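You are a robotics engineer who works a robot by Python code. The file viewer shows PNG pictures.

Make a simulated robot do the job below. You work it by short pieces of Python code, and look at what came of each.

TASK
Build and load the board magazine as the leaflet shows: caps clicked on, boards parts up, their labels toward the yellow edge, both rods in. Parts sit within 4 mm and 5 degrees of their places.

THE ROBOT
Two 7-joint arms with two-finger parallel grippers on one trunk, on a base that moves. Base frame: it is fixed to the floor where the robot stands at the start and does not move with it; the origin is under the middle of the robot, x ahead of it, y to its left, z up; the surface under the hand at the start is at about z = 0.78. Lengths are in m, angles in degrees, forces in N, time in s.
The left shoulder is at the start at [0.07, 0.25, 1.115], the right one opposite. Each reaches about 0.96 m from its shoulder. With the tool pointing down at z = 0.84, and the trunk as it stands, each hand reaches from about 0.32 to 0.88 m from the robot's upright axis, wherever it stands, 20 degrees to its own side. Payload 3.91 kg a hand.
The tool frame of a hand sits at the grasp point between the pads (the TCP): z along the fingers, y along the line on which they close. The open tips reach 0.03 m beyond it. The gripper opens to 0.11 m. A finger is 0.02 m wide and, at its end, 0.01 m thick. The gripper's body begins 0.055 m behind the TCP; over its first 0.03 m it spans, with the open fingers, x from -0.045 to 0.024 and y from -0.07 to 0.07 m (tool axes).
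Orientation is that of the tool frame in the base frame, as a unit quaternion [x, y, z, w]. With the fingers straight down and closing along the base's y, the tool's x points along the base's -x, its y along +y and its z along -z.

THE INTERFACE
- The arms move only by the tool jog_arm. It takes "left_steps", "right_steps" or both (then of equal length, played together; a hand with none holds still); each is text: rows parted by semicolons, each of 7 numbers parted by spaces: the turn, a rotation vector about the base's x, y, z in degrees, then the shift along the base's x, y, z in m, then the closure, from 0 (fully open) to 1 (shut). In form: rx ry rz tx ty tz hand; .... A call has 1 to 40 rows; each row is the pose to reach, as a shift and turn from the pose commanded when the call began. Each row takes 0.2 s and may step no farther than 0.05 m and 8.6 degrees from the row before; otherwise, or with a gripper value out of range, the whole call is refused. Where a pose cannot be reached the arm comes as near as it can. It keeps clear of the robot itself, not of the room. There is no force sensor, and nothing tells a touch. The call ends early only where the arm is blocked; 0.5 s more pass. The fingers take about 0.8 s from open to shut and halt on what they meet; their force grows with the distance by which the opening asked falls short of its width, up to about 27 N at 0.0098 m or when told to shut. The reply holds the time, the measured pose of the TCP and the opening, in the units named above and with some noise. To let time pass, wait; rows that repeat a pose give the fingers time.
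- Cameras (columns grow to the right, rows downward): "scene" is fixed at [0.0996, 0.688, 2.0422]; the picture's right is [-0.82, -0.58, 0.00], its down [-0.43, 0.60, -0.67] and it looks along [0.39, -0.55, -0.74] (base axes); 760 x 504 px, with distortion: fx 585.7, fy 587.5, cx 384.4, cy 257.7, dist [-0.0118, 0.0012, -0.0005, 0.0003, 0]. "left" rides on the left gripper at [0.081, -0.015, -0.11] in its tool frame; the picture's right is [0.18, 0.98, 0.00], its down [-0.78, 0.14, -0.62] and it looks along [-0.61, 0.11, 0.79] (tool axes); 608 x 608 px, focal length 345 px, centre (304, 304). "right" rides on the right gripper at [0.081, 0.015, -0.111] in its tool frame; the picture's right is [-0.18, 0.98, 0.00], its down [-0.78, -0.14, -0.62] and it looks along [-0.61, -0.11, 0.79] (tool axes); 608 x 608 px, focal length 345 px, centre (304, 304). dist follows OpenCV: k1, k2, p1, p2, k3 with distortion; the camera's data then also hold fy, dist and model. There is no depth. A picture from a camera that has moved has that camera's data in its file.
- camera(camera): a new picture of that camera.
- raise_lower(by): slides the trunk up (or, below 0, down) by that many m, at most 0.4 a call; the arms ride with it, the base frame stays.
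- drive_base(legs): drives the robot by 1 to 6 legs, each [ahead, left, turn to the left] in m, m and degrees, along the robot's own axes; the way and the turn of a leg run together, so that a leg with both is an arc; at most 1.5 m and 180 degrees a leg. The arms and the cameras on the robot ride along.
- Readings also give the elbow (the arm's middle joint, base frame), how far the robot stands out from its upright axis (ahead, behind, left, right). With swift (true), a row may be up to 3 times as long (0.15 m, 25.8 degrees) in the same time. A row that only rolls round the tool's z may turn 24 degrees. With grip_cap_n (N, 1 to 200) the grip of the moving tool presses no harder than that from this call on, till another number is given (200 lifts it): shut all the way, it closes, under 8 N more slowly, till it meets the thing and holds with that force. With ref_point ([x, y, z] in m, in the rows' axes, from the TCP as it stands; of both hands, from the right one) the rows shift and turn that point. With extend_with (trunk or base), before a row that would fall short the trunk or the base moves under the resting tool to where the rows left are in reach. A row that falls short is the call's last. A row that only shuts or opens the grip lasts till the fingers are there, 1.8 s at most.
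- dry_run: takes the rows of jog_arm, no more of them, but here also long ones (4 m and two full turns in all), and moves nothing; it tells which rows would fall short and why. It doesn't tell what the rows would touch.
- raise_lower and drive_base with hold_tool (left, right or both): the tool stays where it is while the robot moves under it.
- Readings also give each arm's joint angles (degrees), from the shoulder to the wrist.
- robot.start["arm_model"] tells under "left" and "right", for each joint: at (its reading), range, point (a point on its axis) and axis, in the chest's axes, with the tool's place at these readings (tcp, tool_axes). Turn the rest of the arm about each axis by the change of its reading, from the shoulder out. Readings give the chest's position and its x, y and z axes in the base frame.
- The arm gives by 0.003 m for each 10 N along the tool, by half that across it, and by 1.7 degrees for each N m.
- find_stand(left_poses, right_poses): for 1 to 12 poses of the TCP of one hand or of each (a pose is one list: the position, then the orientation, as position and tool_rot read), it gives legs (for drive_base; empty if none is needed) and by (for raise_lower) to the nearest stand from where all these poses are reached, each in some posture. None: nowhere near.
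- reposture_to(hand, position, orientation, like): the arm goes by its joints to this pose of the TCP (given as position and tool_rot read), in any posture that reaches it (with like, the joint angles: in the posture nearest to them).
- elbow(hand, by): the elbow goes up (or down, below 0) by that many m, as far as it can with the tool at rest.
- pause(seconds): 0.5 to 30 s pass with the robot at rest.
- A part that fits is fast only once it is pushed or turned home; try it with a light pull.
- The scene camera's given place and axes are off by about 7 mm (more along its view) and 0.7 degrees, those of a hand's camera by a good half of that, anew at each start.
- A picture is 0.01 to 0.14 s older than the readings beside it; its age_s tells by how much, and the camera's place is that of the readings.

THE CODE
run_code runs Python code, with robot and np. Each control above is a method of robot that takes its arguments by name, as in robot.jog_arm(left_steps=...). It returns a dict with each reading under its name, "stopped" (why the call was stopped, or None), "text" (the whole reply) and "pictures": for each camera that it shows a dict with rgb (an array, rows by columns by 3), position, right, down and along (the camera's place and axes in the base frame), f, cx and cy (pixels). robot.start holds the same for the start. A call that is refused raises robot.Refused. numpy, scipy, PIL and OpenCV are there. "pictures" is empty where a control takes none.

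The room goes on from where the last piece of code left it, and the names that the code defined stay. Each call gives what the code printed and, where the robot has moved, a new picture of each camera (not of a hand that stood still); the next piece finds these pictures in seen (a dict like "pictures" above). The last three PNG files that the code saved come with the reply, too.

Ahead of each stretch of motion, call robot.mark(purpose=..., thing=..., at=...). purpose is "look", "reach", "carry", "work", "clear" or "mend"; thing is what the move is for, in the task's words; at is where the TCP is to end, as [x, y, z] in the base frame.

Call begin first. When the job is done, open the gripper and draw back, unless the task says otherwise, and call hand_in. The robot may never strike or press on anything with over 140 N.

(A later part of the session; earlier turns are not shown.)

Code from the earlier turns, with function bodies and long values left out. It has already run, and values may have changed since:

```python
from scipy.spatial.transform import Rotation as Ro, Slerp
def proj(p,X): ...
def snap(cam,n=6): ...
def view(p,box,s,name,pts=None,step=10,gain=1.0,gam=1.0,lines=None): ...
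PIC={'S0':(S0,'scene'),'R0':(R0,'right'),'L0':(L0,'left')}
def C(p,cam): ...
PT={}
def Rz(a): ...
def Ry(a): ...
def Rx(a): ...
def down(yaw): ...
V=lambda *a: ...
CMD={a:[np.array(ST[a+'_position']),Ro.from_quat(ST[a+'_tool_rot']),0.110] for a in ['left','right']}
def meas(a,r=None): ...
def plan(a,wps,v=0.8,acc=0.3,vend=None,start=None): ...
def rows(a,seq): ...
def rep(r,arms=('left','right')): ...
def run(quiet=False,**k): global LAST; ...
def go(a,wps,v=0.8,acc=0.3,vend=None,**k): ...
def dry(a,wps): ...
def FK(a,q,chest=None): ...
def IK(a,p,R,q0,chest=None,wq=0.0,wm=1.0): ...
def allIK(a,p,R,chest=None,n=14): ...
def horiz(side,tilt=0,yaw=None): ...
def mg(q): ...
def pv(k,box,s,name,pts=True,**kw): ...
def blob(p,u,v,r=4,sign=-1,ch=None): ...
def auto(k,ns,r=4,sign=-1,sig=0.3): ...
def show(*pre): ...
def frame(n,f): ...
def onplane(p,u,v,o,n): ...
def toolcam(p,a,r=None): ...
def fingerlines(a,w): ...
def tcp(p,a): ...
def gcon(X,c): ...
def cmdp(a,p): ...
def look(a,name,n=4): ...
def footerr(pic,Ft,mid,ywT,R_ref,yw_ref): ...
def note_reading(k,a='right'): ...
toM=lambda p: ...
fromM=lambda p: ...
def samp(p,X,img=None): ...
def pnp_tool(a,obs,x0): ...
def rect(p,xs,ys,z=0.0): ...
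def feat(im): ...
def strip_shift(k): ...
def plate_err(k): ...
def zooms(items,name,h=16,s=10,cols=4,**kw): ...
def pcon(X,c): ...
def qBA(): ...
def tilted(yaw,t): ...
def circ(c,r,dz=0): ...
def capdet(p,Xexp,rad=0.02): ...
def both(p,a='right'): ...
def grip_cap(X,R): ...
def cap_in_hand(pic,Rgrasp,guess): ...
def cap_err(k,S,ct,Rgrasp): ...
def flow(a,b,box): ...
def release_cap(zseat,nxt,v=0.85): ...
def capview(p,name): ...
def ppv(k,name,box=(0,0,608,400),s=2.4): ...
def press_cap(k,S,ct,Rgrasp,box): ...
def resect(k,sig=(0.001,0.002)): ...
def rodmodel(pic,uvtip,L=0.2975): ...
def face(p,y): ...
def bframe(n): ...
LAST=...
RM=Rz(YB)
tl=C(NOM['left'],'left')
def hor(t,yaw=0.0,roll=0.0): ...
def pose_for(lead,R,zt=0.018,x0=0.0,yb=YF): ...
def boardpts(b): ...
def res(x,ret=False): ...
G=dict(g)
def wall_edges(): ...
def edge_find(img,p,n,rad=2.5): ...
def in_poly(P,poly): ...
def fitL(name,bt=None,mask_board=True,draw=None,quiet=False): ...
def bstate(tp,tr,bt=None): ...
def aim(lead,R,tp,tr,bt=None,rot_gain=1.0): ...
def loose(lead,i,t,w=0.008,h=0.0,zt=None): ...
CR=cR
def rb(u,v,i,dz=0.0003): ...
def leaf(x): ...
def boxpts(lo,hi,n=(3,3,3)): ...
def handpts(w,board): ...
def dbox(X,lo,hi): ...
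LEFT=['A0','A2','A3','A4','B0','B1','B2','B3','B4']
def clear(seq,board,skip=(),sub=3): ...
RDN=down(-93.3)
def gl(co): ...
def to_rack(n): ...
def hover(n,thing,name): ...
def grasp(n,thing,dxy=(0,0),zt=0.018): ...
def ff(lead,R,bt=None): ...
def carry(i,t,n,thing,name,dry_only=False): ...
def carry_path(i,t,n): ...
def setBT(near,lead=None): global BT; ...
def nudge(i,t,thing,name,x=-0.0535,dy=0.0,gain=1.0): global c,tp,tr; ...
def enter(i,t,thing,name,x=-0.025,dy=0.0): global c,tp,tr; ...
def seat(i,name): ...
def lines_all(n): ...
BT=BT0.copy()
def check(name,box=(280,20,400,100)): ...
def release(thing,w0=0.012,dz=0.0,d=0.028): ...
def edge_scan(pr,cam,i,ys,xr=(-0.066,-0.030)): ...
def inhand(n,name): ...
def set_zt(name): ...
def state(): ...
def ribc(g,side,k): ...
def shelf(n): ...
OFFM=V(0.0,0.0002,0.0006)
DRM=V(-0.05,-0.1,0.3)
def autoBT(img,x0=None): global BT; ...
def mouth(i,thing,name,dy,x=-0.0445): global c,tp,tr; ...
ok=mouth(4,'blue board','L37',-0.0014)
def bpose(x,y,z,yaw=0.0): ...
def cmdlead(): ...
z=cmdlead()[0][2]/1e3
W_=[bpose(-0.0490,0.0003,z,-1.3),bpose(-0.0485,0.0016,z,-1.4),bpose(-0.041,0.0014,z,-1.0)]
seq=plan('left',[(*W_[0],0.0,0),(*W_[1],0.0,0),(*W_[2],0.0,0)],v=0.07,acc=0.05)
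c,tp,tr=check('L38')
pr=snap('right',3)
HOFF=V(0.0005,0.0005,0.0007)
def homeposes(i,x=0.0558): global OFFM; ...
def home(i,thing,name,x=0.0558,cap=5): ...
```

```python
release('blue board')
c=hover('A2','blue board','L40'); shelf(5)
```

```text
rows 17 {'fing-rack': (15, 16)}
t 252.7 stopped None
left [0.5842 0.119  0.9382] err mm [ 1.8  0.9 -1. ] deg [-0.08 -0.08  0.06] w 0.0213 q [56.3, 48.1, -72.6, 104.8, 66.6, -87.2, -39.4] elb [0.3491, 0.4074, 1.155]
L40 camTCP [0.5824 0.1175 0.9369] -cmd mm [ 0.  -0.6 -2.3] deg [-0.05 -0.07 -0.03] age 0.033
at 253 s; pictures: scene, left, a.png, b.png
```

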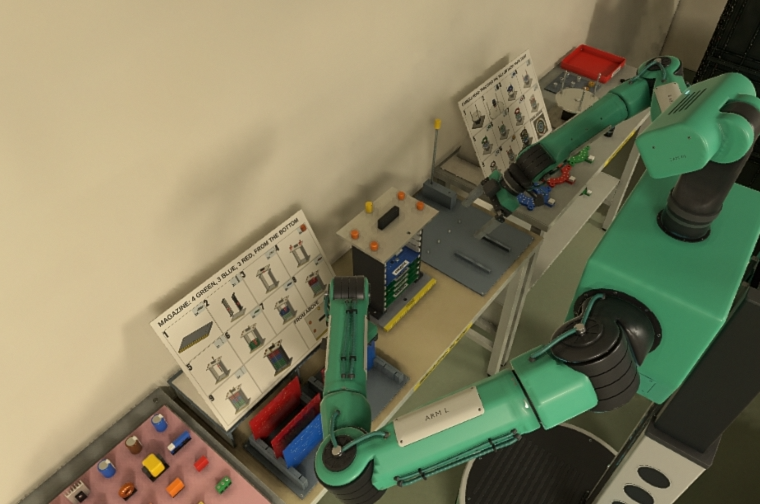

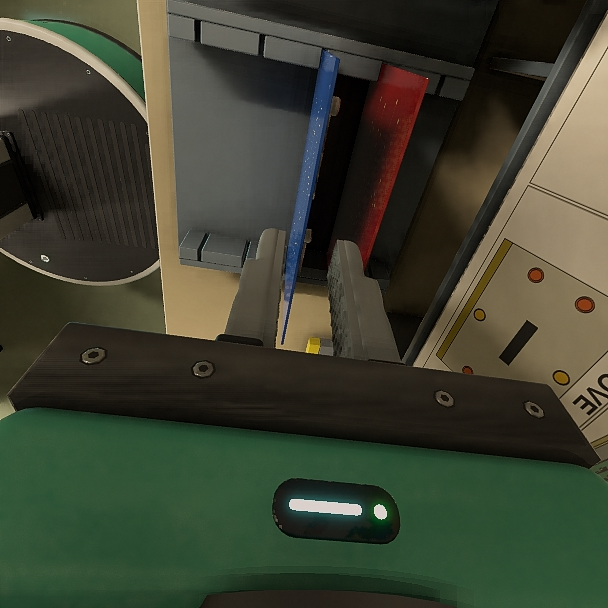

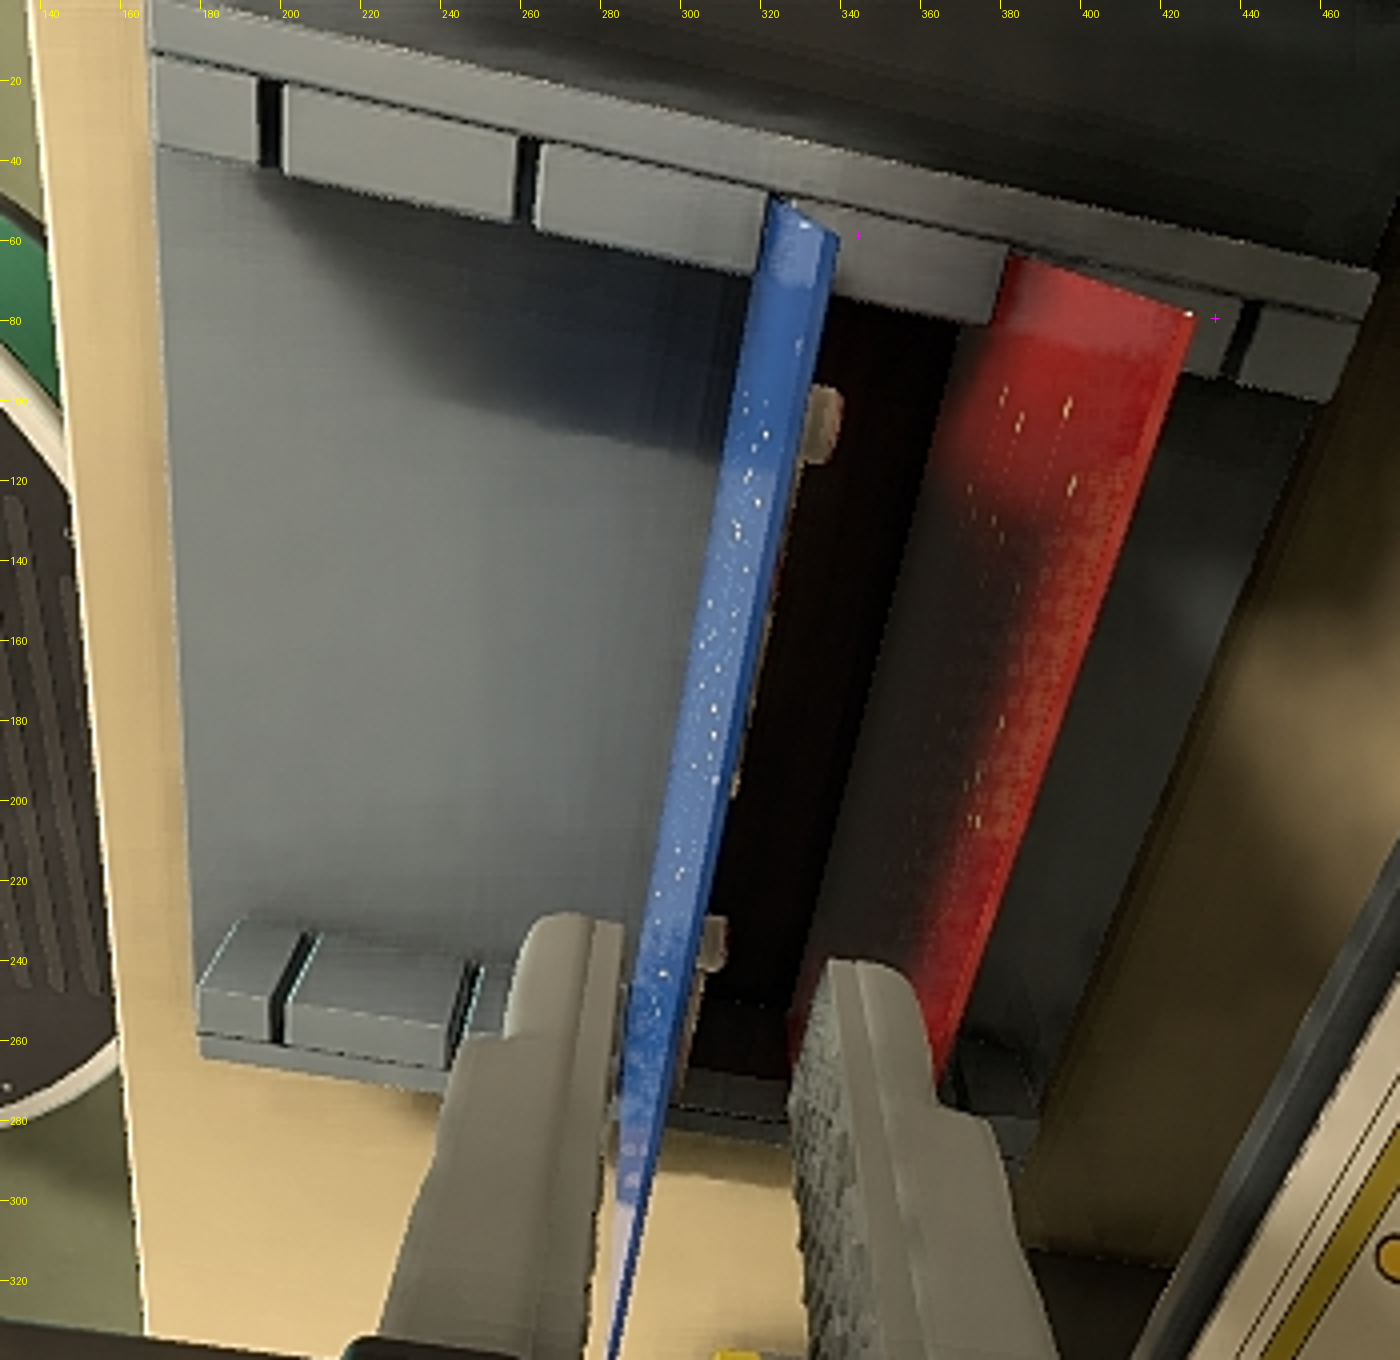

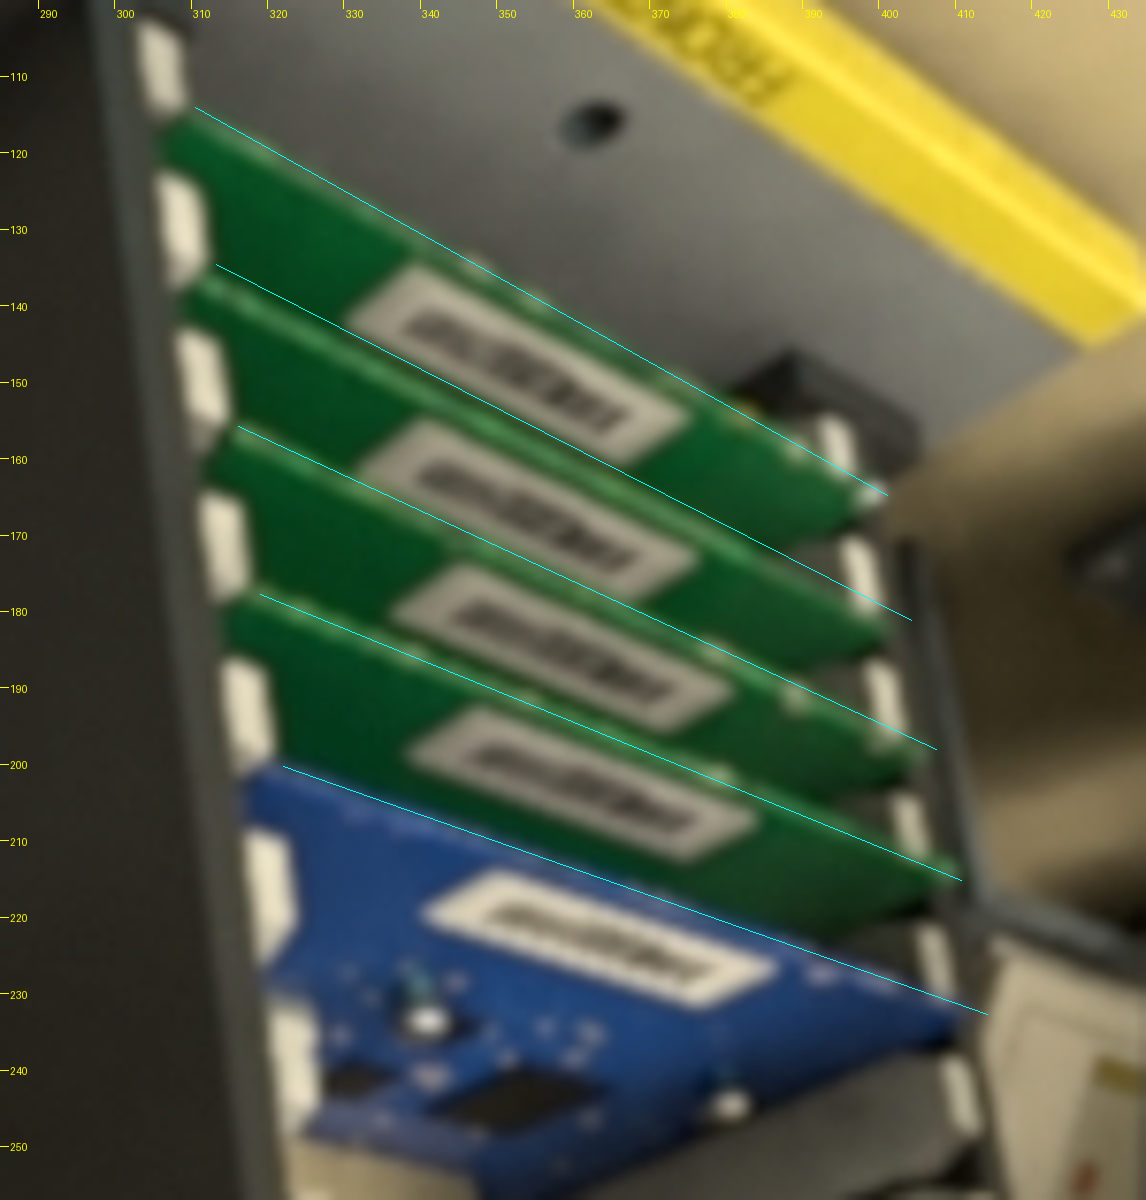

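```python
PSI=-3.5
def carry_path(i,t,n):
    p,R,w=CMD['left']; z=G['z0']+0.022*i+0.0004
    P0,R0=bpose(-0.097,-0.0005,z+0.002,PSI); P1,R1=bpose(-0.0612,-0.001,z,PSI)
    zz=P0[2]; zm=max(1.028,zz+0.03)
    mid=V(0.47,0.015,zm) if n[0]=='A' else V(0.465,0.03,zm)
    return [(p+V(0,0,0.135),None,None,0.015),(mid,hor(48 if zz<0.95 else 38),0,0.06),(P0+V(-0.014,0.012,min(0.04,max(0.006,1.0-zz)*0.5)),hor(6 if zz<0.97 else 3,PSI),0,0.03),(P0,R0,0,0.012),(P1,R1,0)]
def fetch(n,i,thing,dxy,k):
    global c,tp,tr
    grasp(n,thing,dxy); inhand(n,'L%d'%k); set_zt('L%d'%k)
    seq=plan('left',carry_path(i,0,n),v=0.75,acc=0.3,vend=0.15); t_=robot.dry_run(left_steps=rows('left',seq))['text']; print(t_)
    assert 'every row' in t_ and 0.0002<LAST['left_grip_width']<0.002
    c,tp,tr=carry(i,0,n,thing,'L%d'%(k+1)); print(cmdlead())
    pr=snap('right',3); view(pr,(260,60+20*(i-4),560,280+20*(i-4)),4,'b.png',step=10)
fetch('A2',5,'blue board',(-0.0008,0.0003),41)
```

```text
t 254.2 stopped None
left [0.5817 0.1172 0.9121] err mm [ 0.1 -1.2 -0.1] deg [ 0.01  0.49 -0.02] w 0.0011 q [54.5, 47.3, -73.5, 102.9, 65.0, -85.2, -40.1] elb [0.3432, 0.4009, 1.1478]
L41 camTCP [0.5822 0.1184 0.9121] -cmd mm [ 0.7 -0.  -0.1] deg [ 0.01  0.37 -0.04] age 0.023
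x0 guess 0.3
BT [ 1.  -0.9 16.2] [-0.31 -0.77  0.08] n 24 med 0.23 [[355.0, 64.6], [331.1, 54.8]] score 0.13
zt 16.8
every row is in reach
rows 22 {'fing-rack': (23, 0), 'board-table': (12, 0), 'board-wallL': (6, 21), 'board-wallR': (16, 21)}
t 259.0 stopped None
left [ 0.4995 -0.1497  0.9341] err mm [-0.1 -0.9  0.9] deg [ 0.14  0.15 -0.24] w 0.0005 q [41.4, 19.2, -104.4, 108.1, -53.6, -93.0, 9.5] elb [0.3591, 0.2365, 1.011]
L42 camTCP [ 0.4986 -0.15    0.9327] -cmd mm [-1.  -1.2 -0.5] deg [ 0.17  0.17 -0.09] age 0.045
BT [-0.3 -1.  16.6] [ 0.08  0.19 -0.  ] n 24 med 0.16 [[353.6, 69.4], [329.8, 53.1]] score 0.09
L42 n 169 med res 0.16 e [-0.16  0.01 -0.07] [ 1.1 -0.5 -0.2] tcp-cmd(M) mm [-1.  -0.8  0.6] deg [ 0.1   0.18 -0.26]
lead mid [-62.4  -3.4 138.8] left-right dx,dz [9.3 0.1]
label mid [-172.1    3.6  139.1] left-right dx,dz [9.3 0.1]
(array([-61.4,  -2. , 138.5]), np.float64(-3.41))
at 259 s; pictures: scene, left, c.png, a.png, b.png
```

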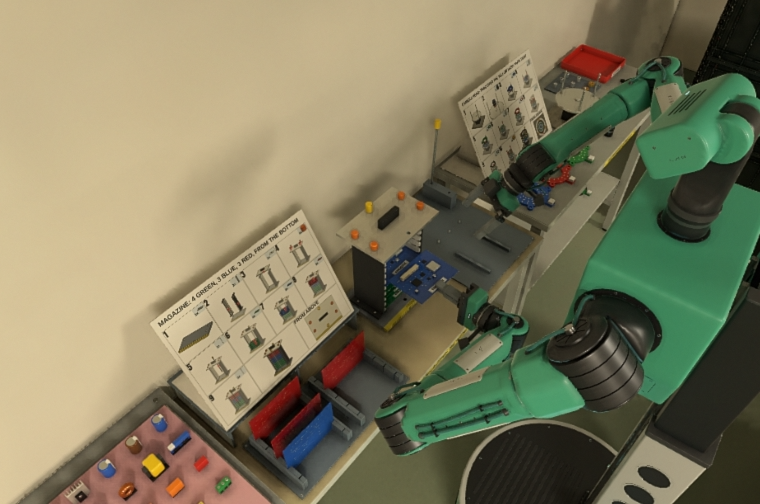

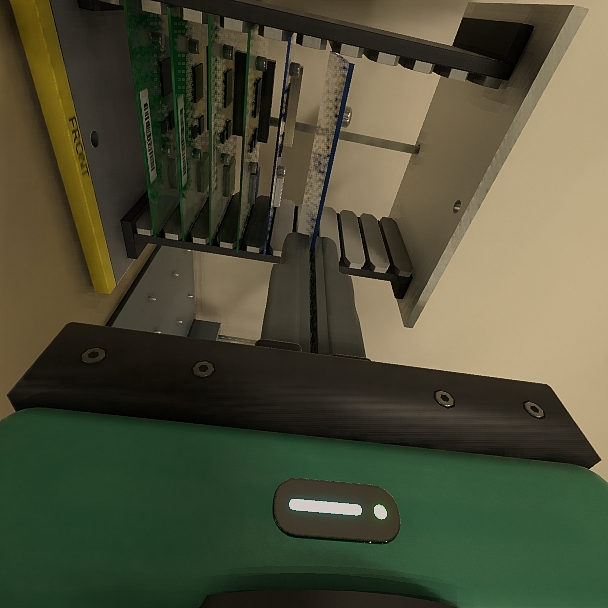

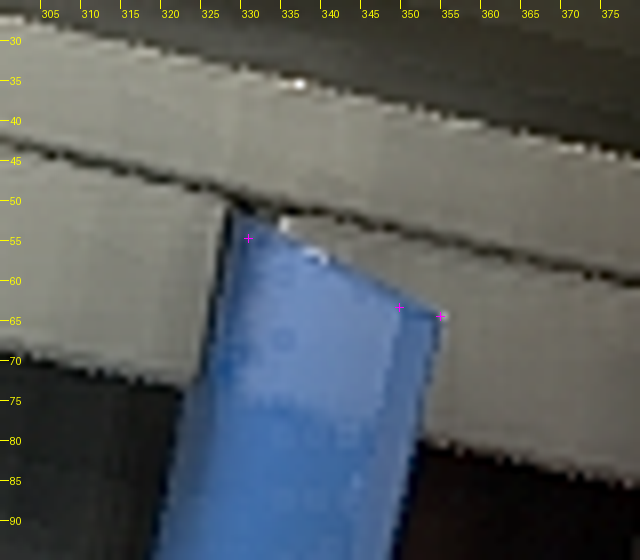

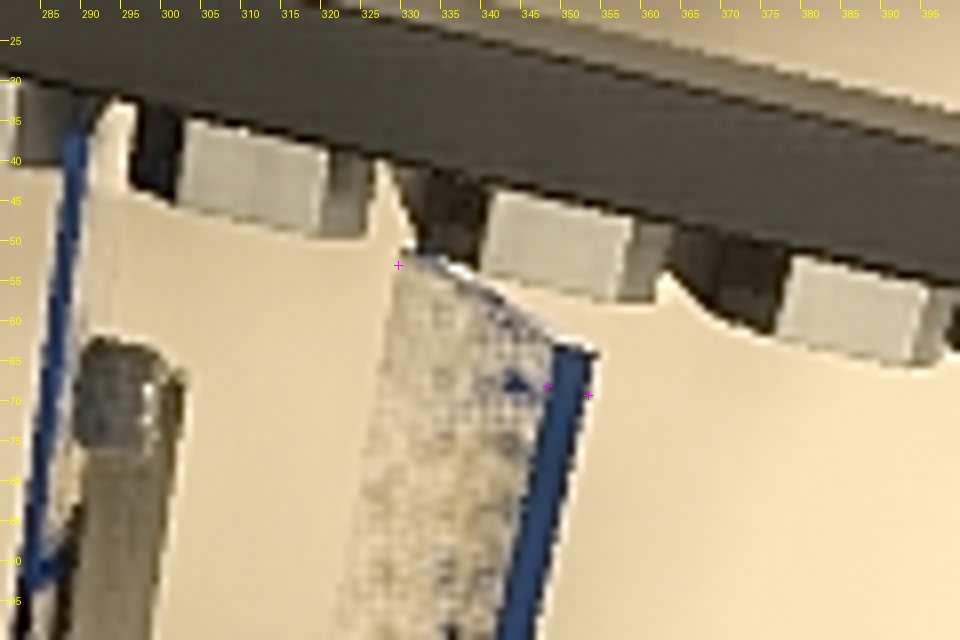

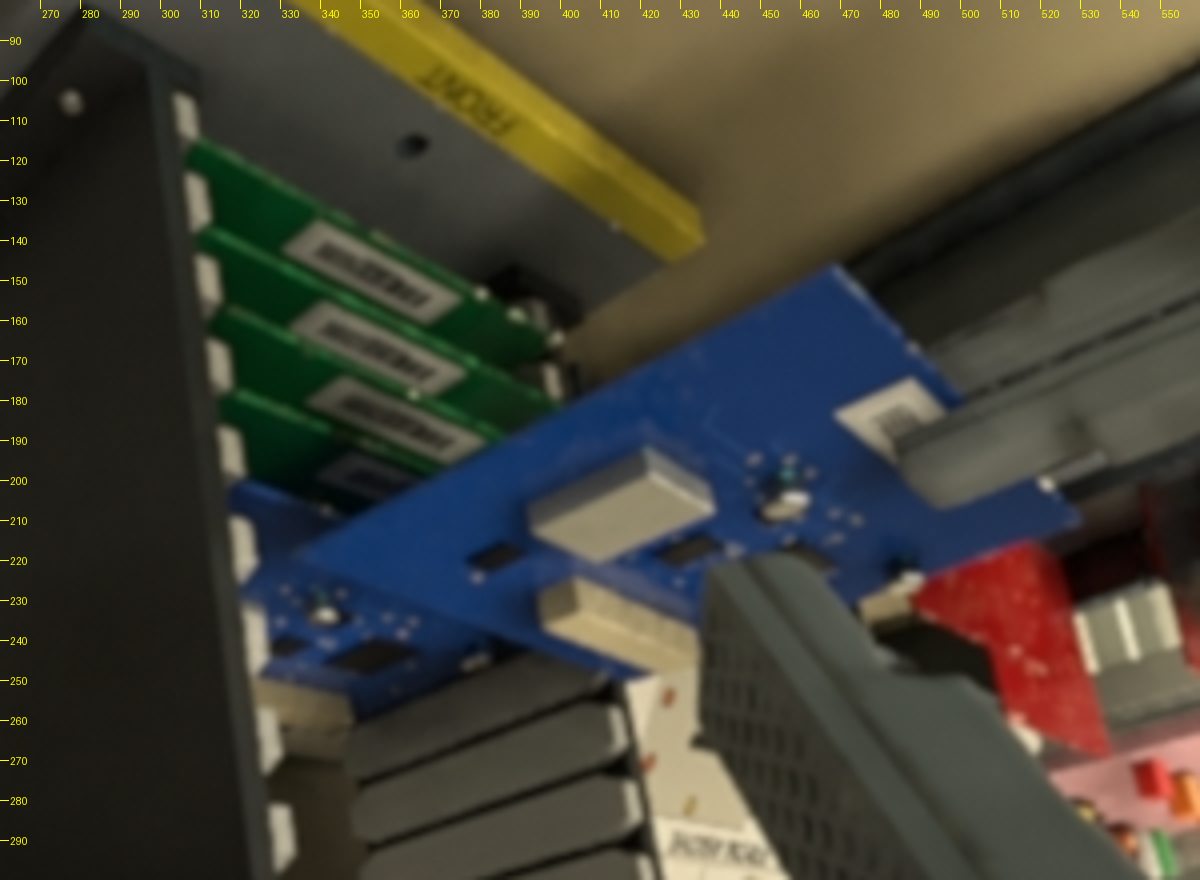

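```python
def corner_in(i,thing,name):
    global c,tp,tr
    L,sk=state(); cl,_=cmdlead(); ez=L[2]-cl[2]/1e3; ex=np.clip(L[0]-cl[0]/1e3,-0.001,0.001)*0.5
    z=G['z0']+0.022*i-0.6*ez
    W_=[bpose(-0.0515-ex,-0.0007,z,PSI),bpose(-0.0480-ex,0.0016,z,PSI),bpose(-0.0400,0.0013,z,-2.7)]
    robot.mark(purpose='carry',thing=thing,at=homeposes(i)[1][0].tolist())
    seq=plan('left',[(*W_[0],0.0,0.001),(*W_[1],0.0,0.001),(*W_[2],0.0,0)],v=0.085,acc=0.1)
    run(left=seq); look('left',name); c,tp,tr=fitL(name); bstate(tp,tr); L,sk=state()
    view(c,(280,20,400,100),6,'c.png',step=5,gain=1.6,gam=0.8)
    return L[0]>-0.0428 and sk<0.0088
setBT((354.8,64.2),(330.2,50.8)); bstate(tp,tr)
ok=corner_in(5,'blue board','L43'); print(ok)
if ok: home(5,'blue board','L44')
```

```text
BT [ 1.  -1.  16.7] [0.03 0.09 0.06]
lead mid [-62.3  -2.3 138.8] left-right dx,dz [9.6 0.2]
label mid [-171.9    4.9  139. ] left-right dx,dz [9.6 0.2]
t 260.6 stopped None
left [ 0.5223 -0.149   0.9336] err mm [1.5 0.6 0.9] deg [-0.05  0.3  -0.02] w 0.0005 q [42.7, 18.7, -103.3, 105.8, -51.7, -91.7, 10.7] elb [0.3628, 0.2313, 1.0177]
L43 camTCP [ 0.52   -0.1492  0.9332] -cmd mm [-0.7  0.4  0.5] deg [ 0.    0.23 -0.02] age 0.018
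L43 n 168 med res 0.18 e [-0.18 -0.05 -0.  ] [-0.3 -0.3  1.3] tcp-cmd(M) mm [ 0.2 -0.7  0.2] deg [ 0.01  0.24 -0.2 ]
lead mid [-39.8   0.1 137.8] left-right dx,dz [ 7.4 -0.1]
label mid [-149.5    5.7  138.1] left-right dx,dz [ 7.4 -0.1]
True
t 263.1 stopped None
left [ 0.6183 -0.1645  0.933 ] err mm [ 1.9 -2.6 -0.5] deg [0.06 0.07 0.19] w 0.0005 q [47.0, 14.7, -98.0, 93.5, -45.5, -84.6, 13.6] elb [0.3923, 0.2039, 1.033]
L44 camTCP [ 0.6173 -0.1645  0.9336] -cmd mm [ 0.9 -2.6  0.1] deg [0.22 0.14 0.16] age 0.046
L44 n 74 med res 0.32 e [-0.25 -0.   -0.07] [-0.4 -0.5 -1.2] tcp-cmd(M) mm [ 0.1 -2.  -0.4] deg [ 0.16  0.15 -0.08]
lead mid [ 56.4  -1.  138.3] left-right dx,dz [-0.5  0.3]
label mid [-53.5  -1.4 138.4] left-right dx,dz [-0.5  0.3]
at 263 s; pictures: scene, left, c.png, a.png, b.png
```

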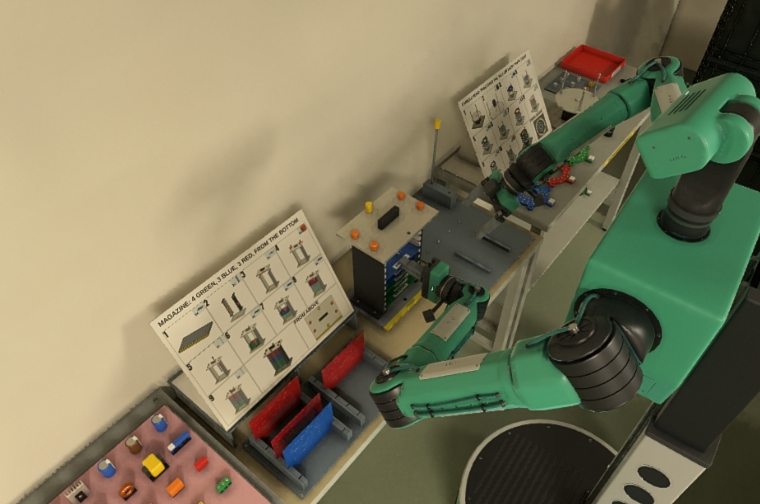

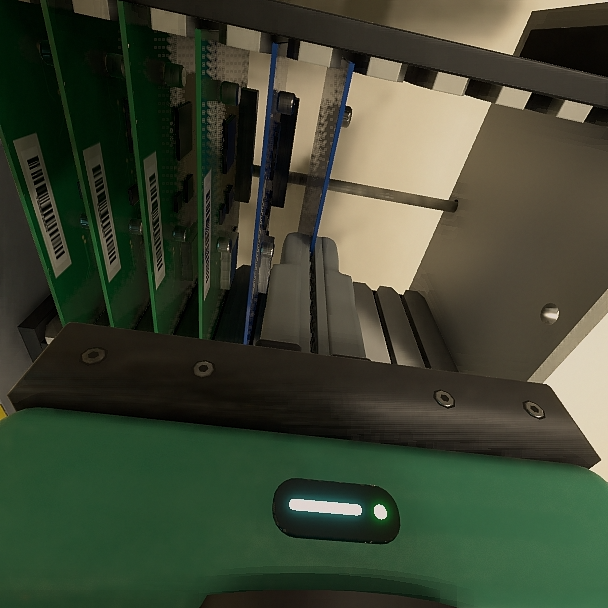

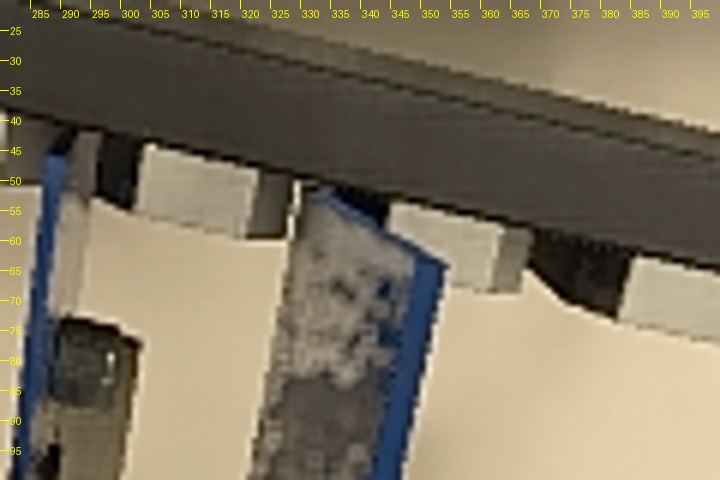

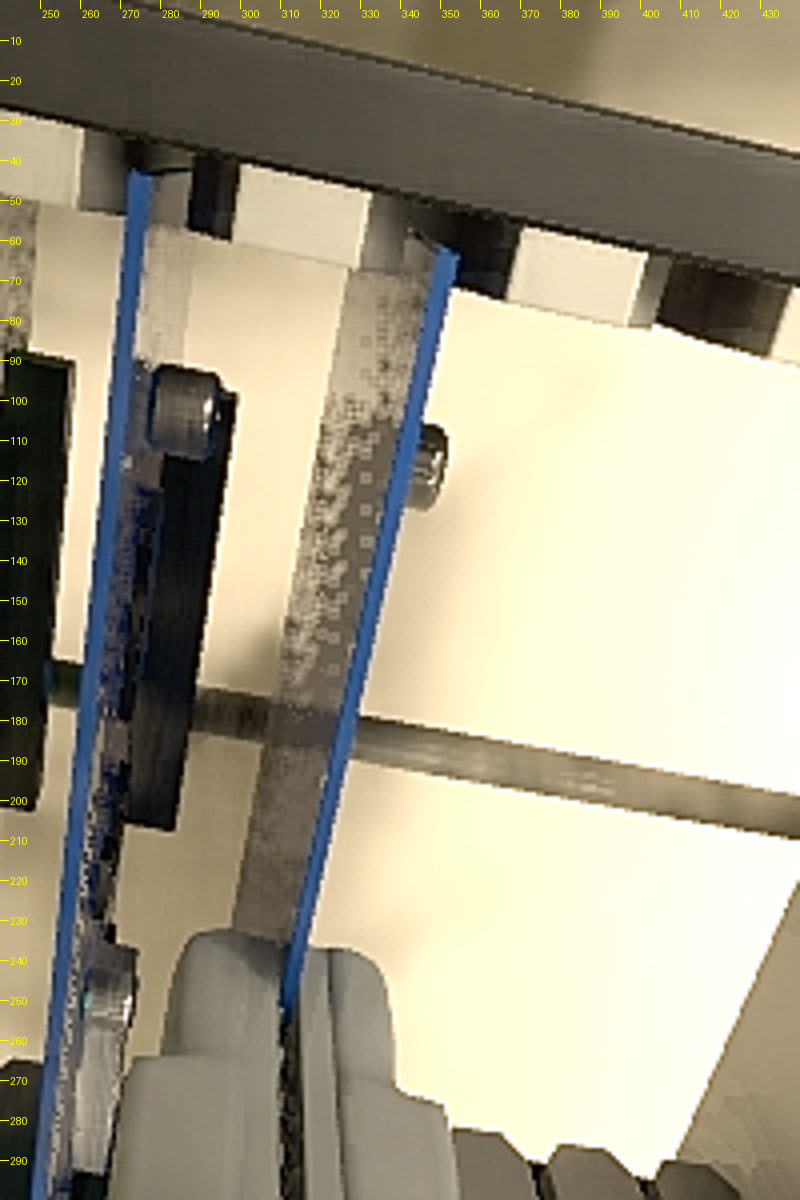

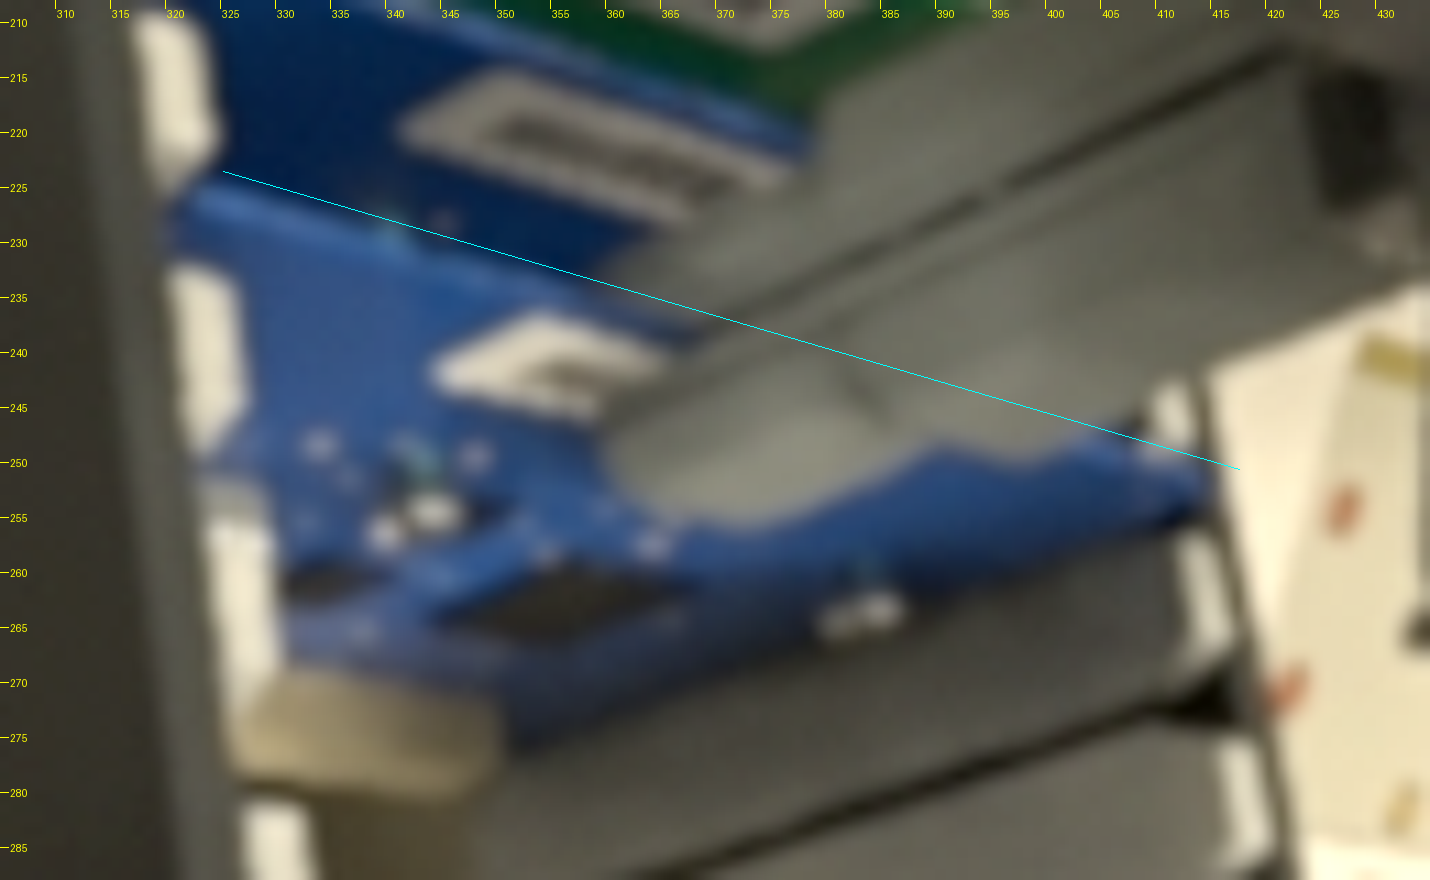

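```python
HOFF=V(0.0002,0.0010,0.0005)
release('blue board')
c=hover('B1','blue board','L45'); shelf(6)
```

```text
rows 18 {'fing-rack': (15, 17)}
t 269.1 stopped None
left [0.5595 0.3094 0.9398] err mm [0.4 0.2 0.7] deg [ 0.24 -0.09 -0.1 ] w 0.0219 q [60.3, 69.7, -79.2, 102.4, 75.9, -75.4, -59.7] elb [0.2467, 0.4903, 1.2297]
L45 camTCP [0.5605 0.3074 0.9406] -cmd mm [ 1.4 -1.8  1.5] deg [ 0.14 -0.12 -0.14] age 0.023
at 269 s; pictures: scene, left, a.png, b.png
```

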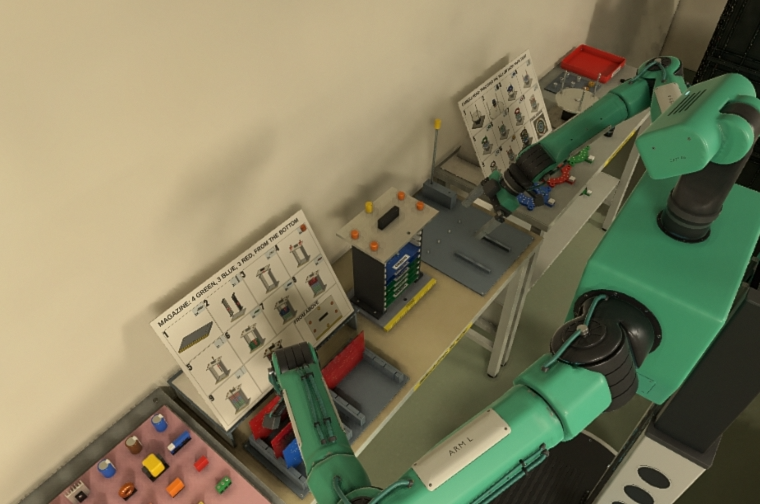

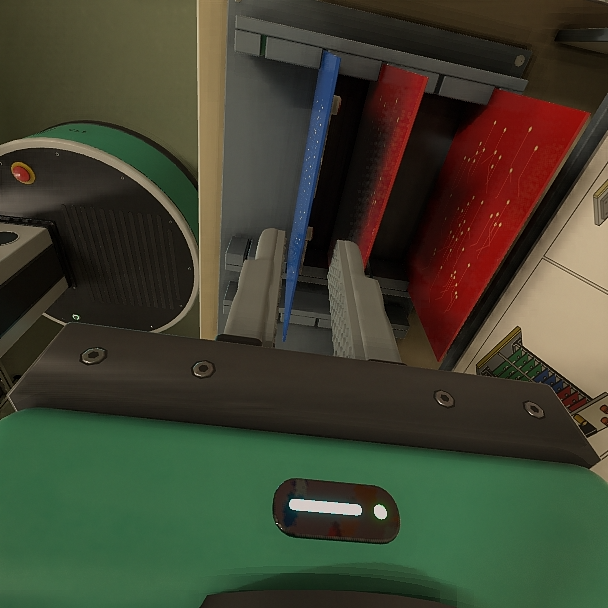

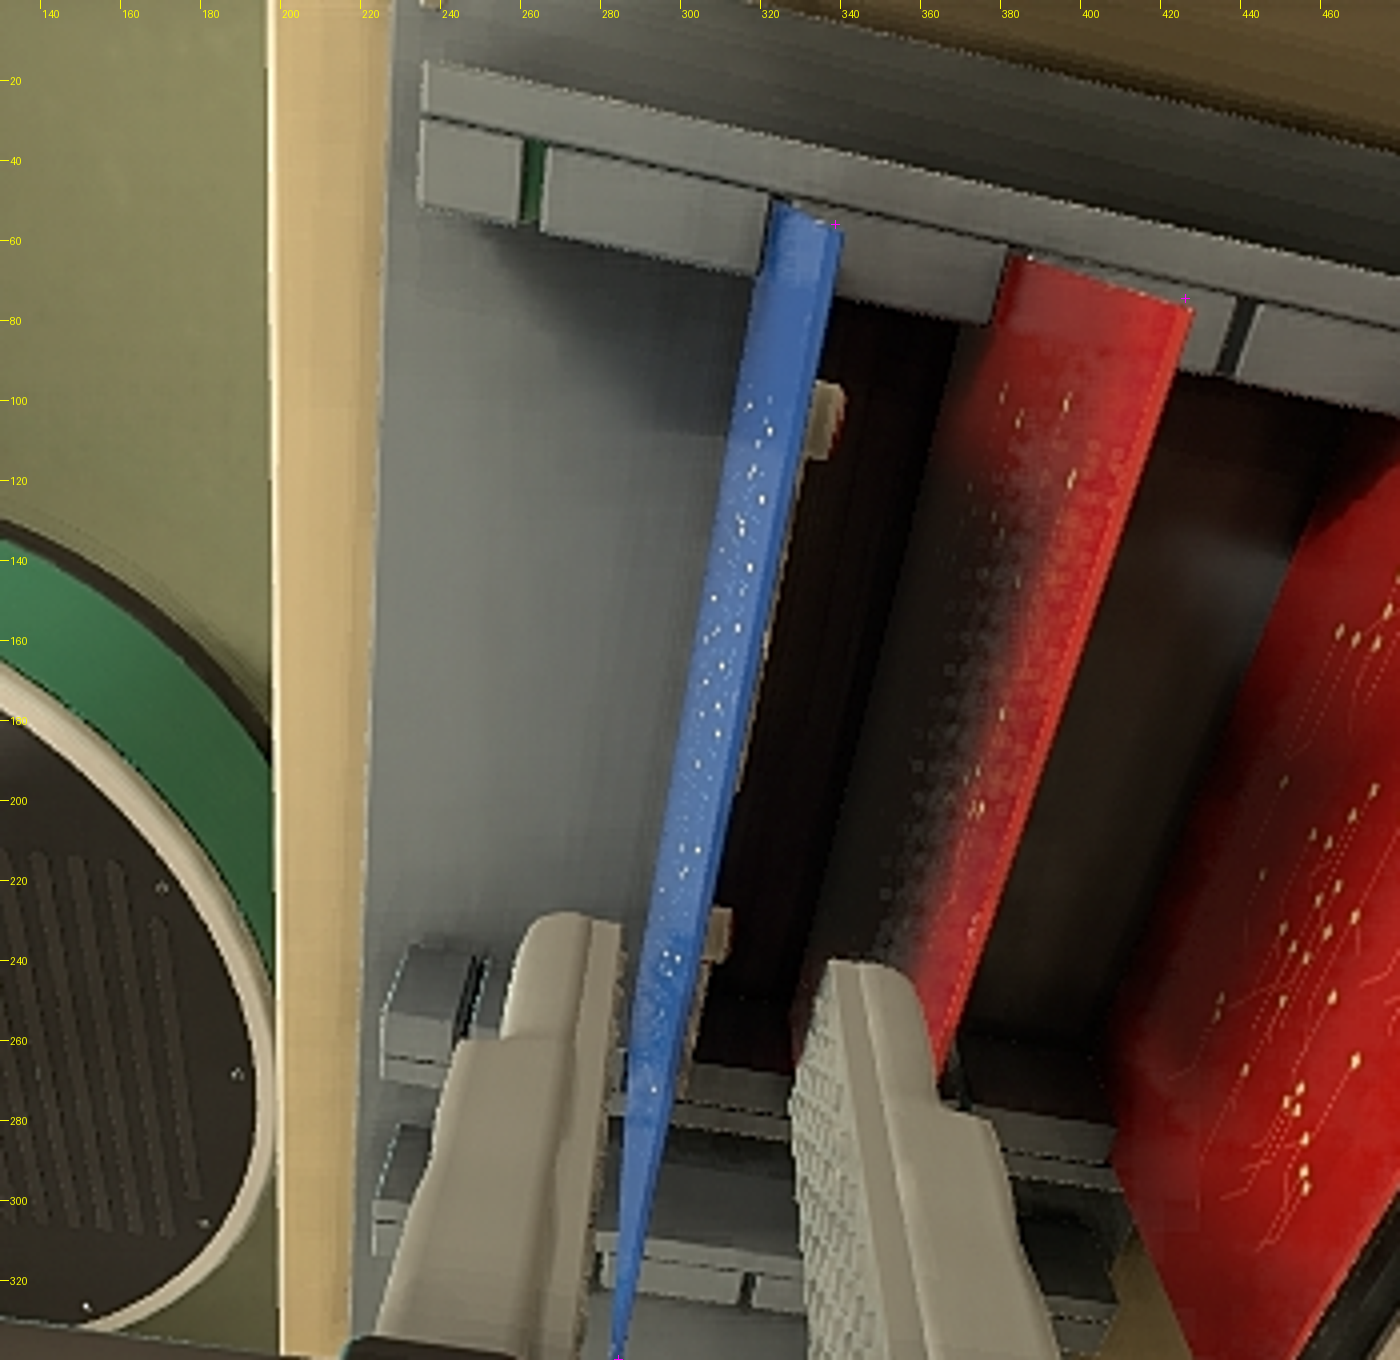

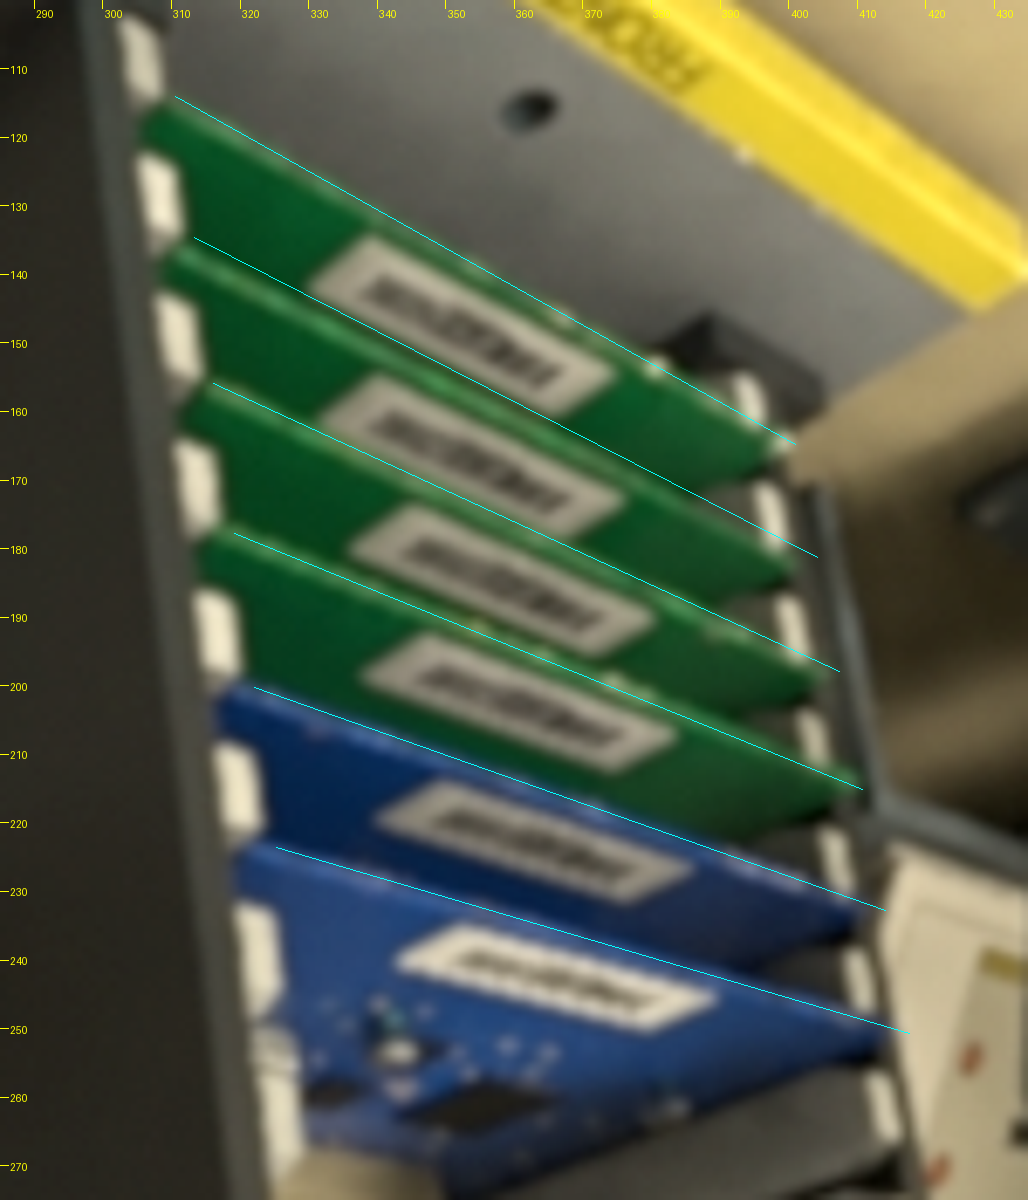

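```python
def clear_right(seq):
    pr_,Rr_,wr=CMD['right']; Q=pr_+Rr_.apply(np.vstack(list(handpts(wr,False).values())))
    best=(1,0)
    for j,(p,R,w) in enumerate(seq):
        X=p+R.apply(np.vstack([boxpts((-.073,-.002,.017),(.073,.012,.127),(12,2,10))]+list(handpts(w,False).values())))
        d=np.linalg.norm(X[:,None]-Q[None],axis=2).min(); best=min(best,(d,j))
    return best
keep=list(CMD['left'])
for n,i in (('B1',6),('A3',7),('B2',8),('B4',9)):
    CMD['left']=[bframe(n)[0]+V(0,0,0.018),RDN,0.0]; LEFT.remove(n)
    seq=plan('left',carry_path(i,0,n),v=0.75,acc=0.3,vend=0.15); print(n,i,clear_right(seq)); clear(seq,True); LEFT.append(n)
CMD['left']=keep
def check(name,box=(280,20,400,100)):
    look('left',name); c,tp,tr=fitL(name); bstate(tp,tr)
    f=boardpts(BT)
    view(c,box,10,'a.png',step=5,gain=1.6,gam=0.8,pts=proj(tl,[f(1,0,1),f(1,0,-1),f(1,1,-1)]))
    return c,tp,tr
fetch('B1',6,'blue board',(-0.0006,0.0006),46)
```

```text
B1 6 (np.float64(0.0666955136364749), 18)
rows 22 {'fing-rack': (23, 0), 'board-table': (12, 0), 'board-wallL': (6, 21), 'board-wallR': (15, 21)}
A3 7 (np.float64(0.05636661913083935), 19)
rows 22 {'board-table': (12, 0), 'board-wallL': (6, 21), 'board-wallR': (15, 21)}
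B2 8 (np.float64(0.051441209575632994), 19)
rows 22 {'fing-rack': (13, 0), 'board-table': (12, 0), 'board-rack': (21, 0), 'board-wallL': (6, 21), 'board-wallR': (15, 21)}
B4 9 (np.float64(0.05192569356761844), 20)
rows 23 {'board-table': (12, 0), 'board-rack': (30, 6), 'board-top': (17, 20), 'board-wallL': (6, 22), 'board-wallR': (15, 22)}
t 270.8 stopped None
left [0.5584 0.3106 0.9126] err mm [-0.1  0.8  0.5] deg [ 0.09  0.4  -0.1 ] w 0.0007 q [59.3, 68.4, -81.7, 100.1, 75.0, -72.3, -60.0] elb [0.2532, 0.4828, 1.2244]
L46 camTCP [0.5588 0.3088 0.9126] -cmd mm [ 0.3 -1.   0.5] deg [ 0.17  0.31 -0.1 ] age 0.03
x0 guess 0.9
BT [ 0.9 -1.  16.8] [-0.38 -0.4   0.01] n 25 med 0.17 [[354.3, 64.6], [331.3, 53.3]] score 0.19
zt 17.3
left hand would fall short: row 12 (row 12: joint 4 at its end (1 is at the shoulder); short by 0.012 m and 2.0 degrees; another posture of the arm reaches the last pose; with extend_with the robot looks for a place from which the rows are in reach)
Traceback (most recent call last):
  File "code127", line 19, in <module>
    fetch('B1',6,'blue board',(-0.0006,0.0006),46)
    ~~~~~^^^^^^^^^^^^^^^^^^^^^^^^^^^^^^^^^^^^^^^^^
  File "code124", line 13, in fetch
    assert 'every row' in t_ and 0.0002<LAST['left_grip_width']<0.002
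           ^^^^^^^^^^^^^^^^^^^^^^^^^^^^^^^^^^^^^^^^^^^^^^^^^^^^^^^^^^
AssertionError
at 271 s; pictures: scene, left, c.png
```

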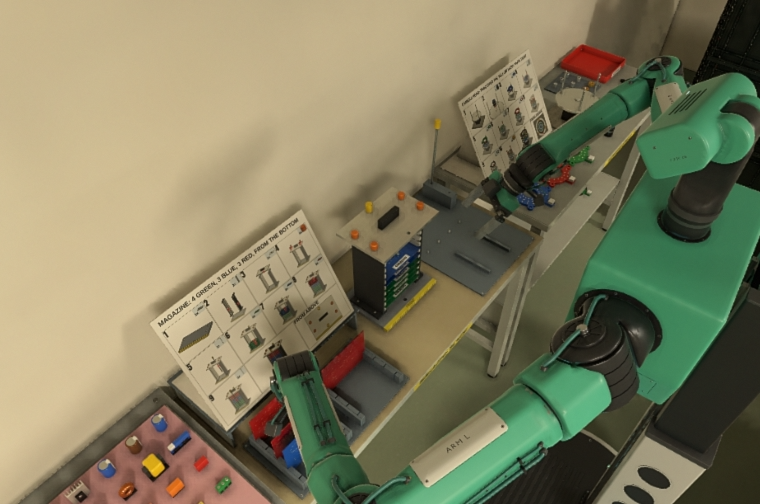

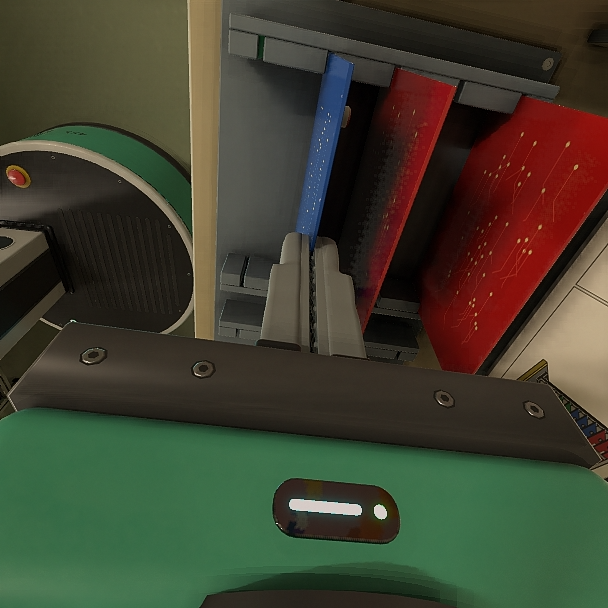

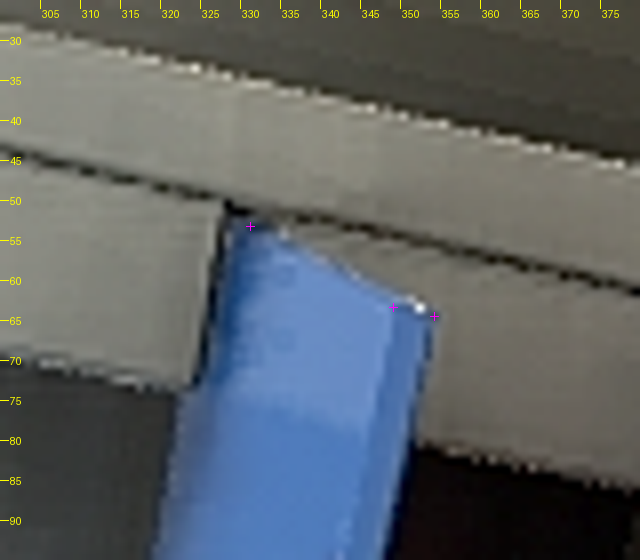

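```python
def carry_path(i,t,n,mid=None,pitch=46):
    p,R,w=CMD['left']; z=G['z0']+0.022*i+0.0004
    P0,R0=bpose(-0.097,-0.0005,z+0.002,PSI); P1,R1=bpose(-0.0612,-0.001,z,PSI)
    if i==9: P0,R0=bpose(-0.100,-0.0005,z,PSI)
    zz=P0[2]
    mid=MID if mid is None else mid
    return [(p+V(0,0,0.135),None,None,0.015),(mid,hor(pitch),0,0.06),(P0+V(-0.010,0.015,min(0.04,max(0.004,1.0-zz)*0.5)),hor(6 if zz<0.97 else 3,PSI),0,0.03),(P0,R0,0,0.012),(P1,R1,0)]
for m,pt in [((0.49,0.02,1.02),46),((0.50,0.02,1.015),46),((0.49,0.0,1.02),50),((0.5,0.03,1.01),40)]:
    seq=plan('left',carry_path(6,0,'B1',V(*m),pt),v=0.75,acc=0.3,vend=0.15); print(m,pt,robot.dry_run(left_steps=rows('left',seq))['text'][:120]); clear(seq,True)
```

```text
(0.49, 0.02, 1.02) 46 every row is in reach
rows 23 {'fing-rack': (23, 0), 'board-table': (12, 0), 'board-rack': (24, 8), 'board-wallL': (7, 22), 'board-wallR': (16, 22)}
(0.5, 0.02, 1.015) 46 every row is in reach
rows 23 {'fing-rack': (23, 0), 'board-table': (12, 0), 'board-rack': (20, 8), 'board-wallL': (7, 22), 'board-wallR': (16, 22)}
(0.49, 0.0, 1.02) 50 every row is in reach
rows 24 {'fing-rack': (23, 0), 'board-table': (12, 0), 'board-rack': (25, 8), 'board-wallL': (7, 23), 'board-wallR': (16, 23)}
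(0.5, 0.03, 1.01) 40 every row is in reach
rows 22 {'fing-rack': (23, 0), 'board-table': (12, 0), 'board-rack': (19, 8), 'board-wallL': (7, 21), 'board-wallR': (16, 21)}
at 271 s; pictures: scene
```

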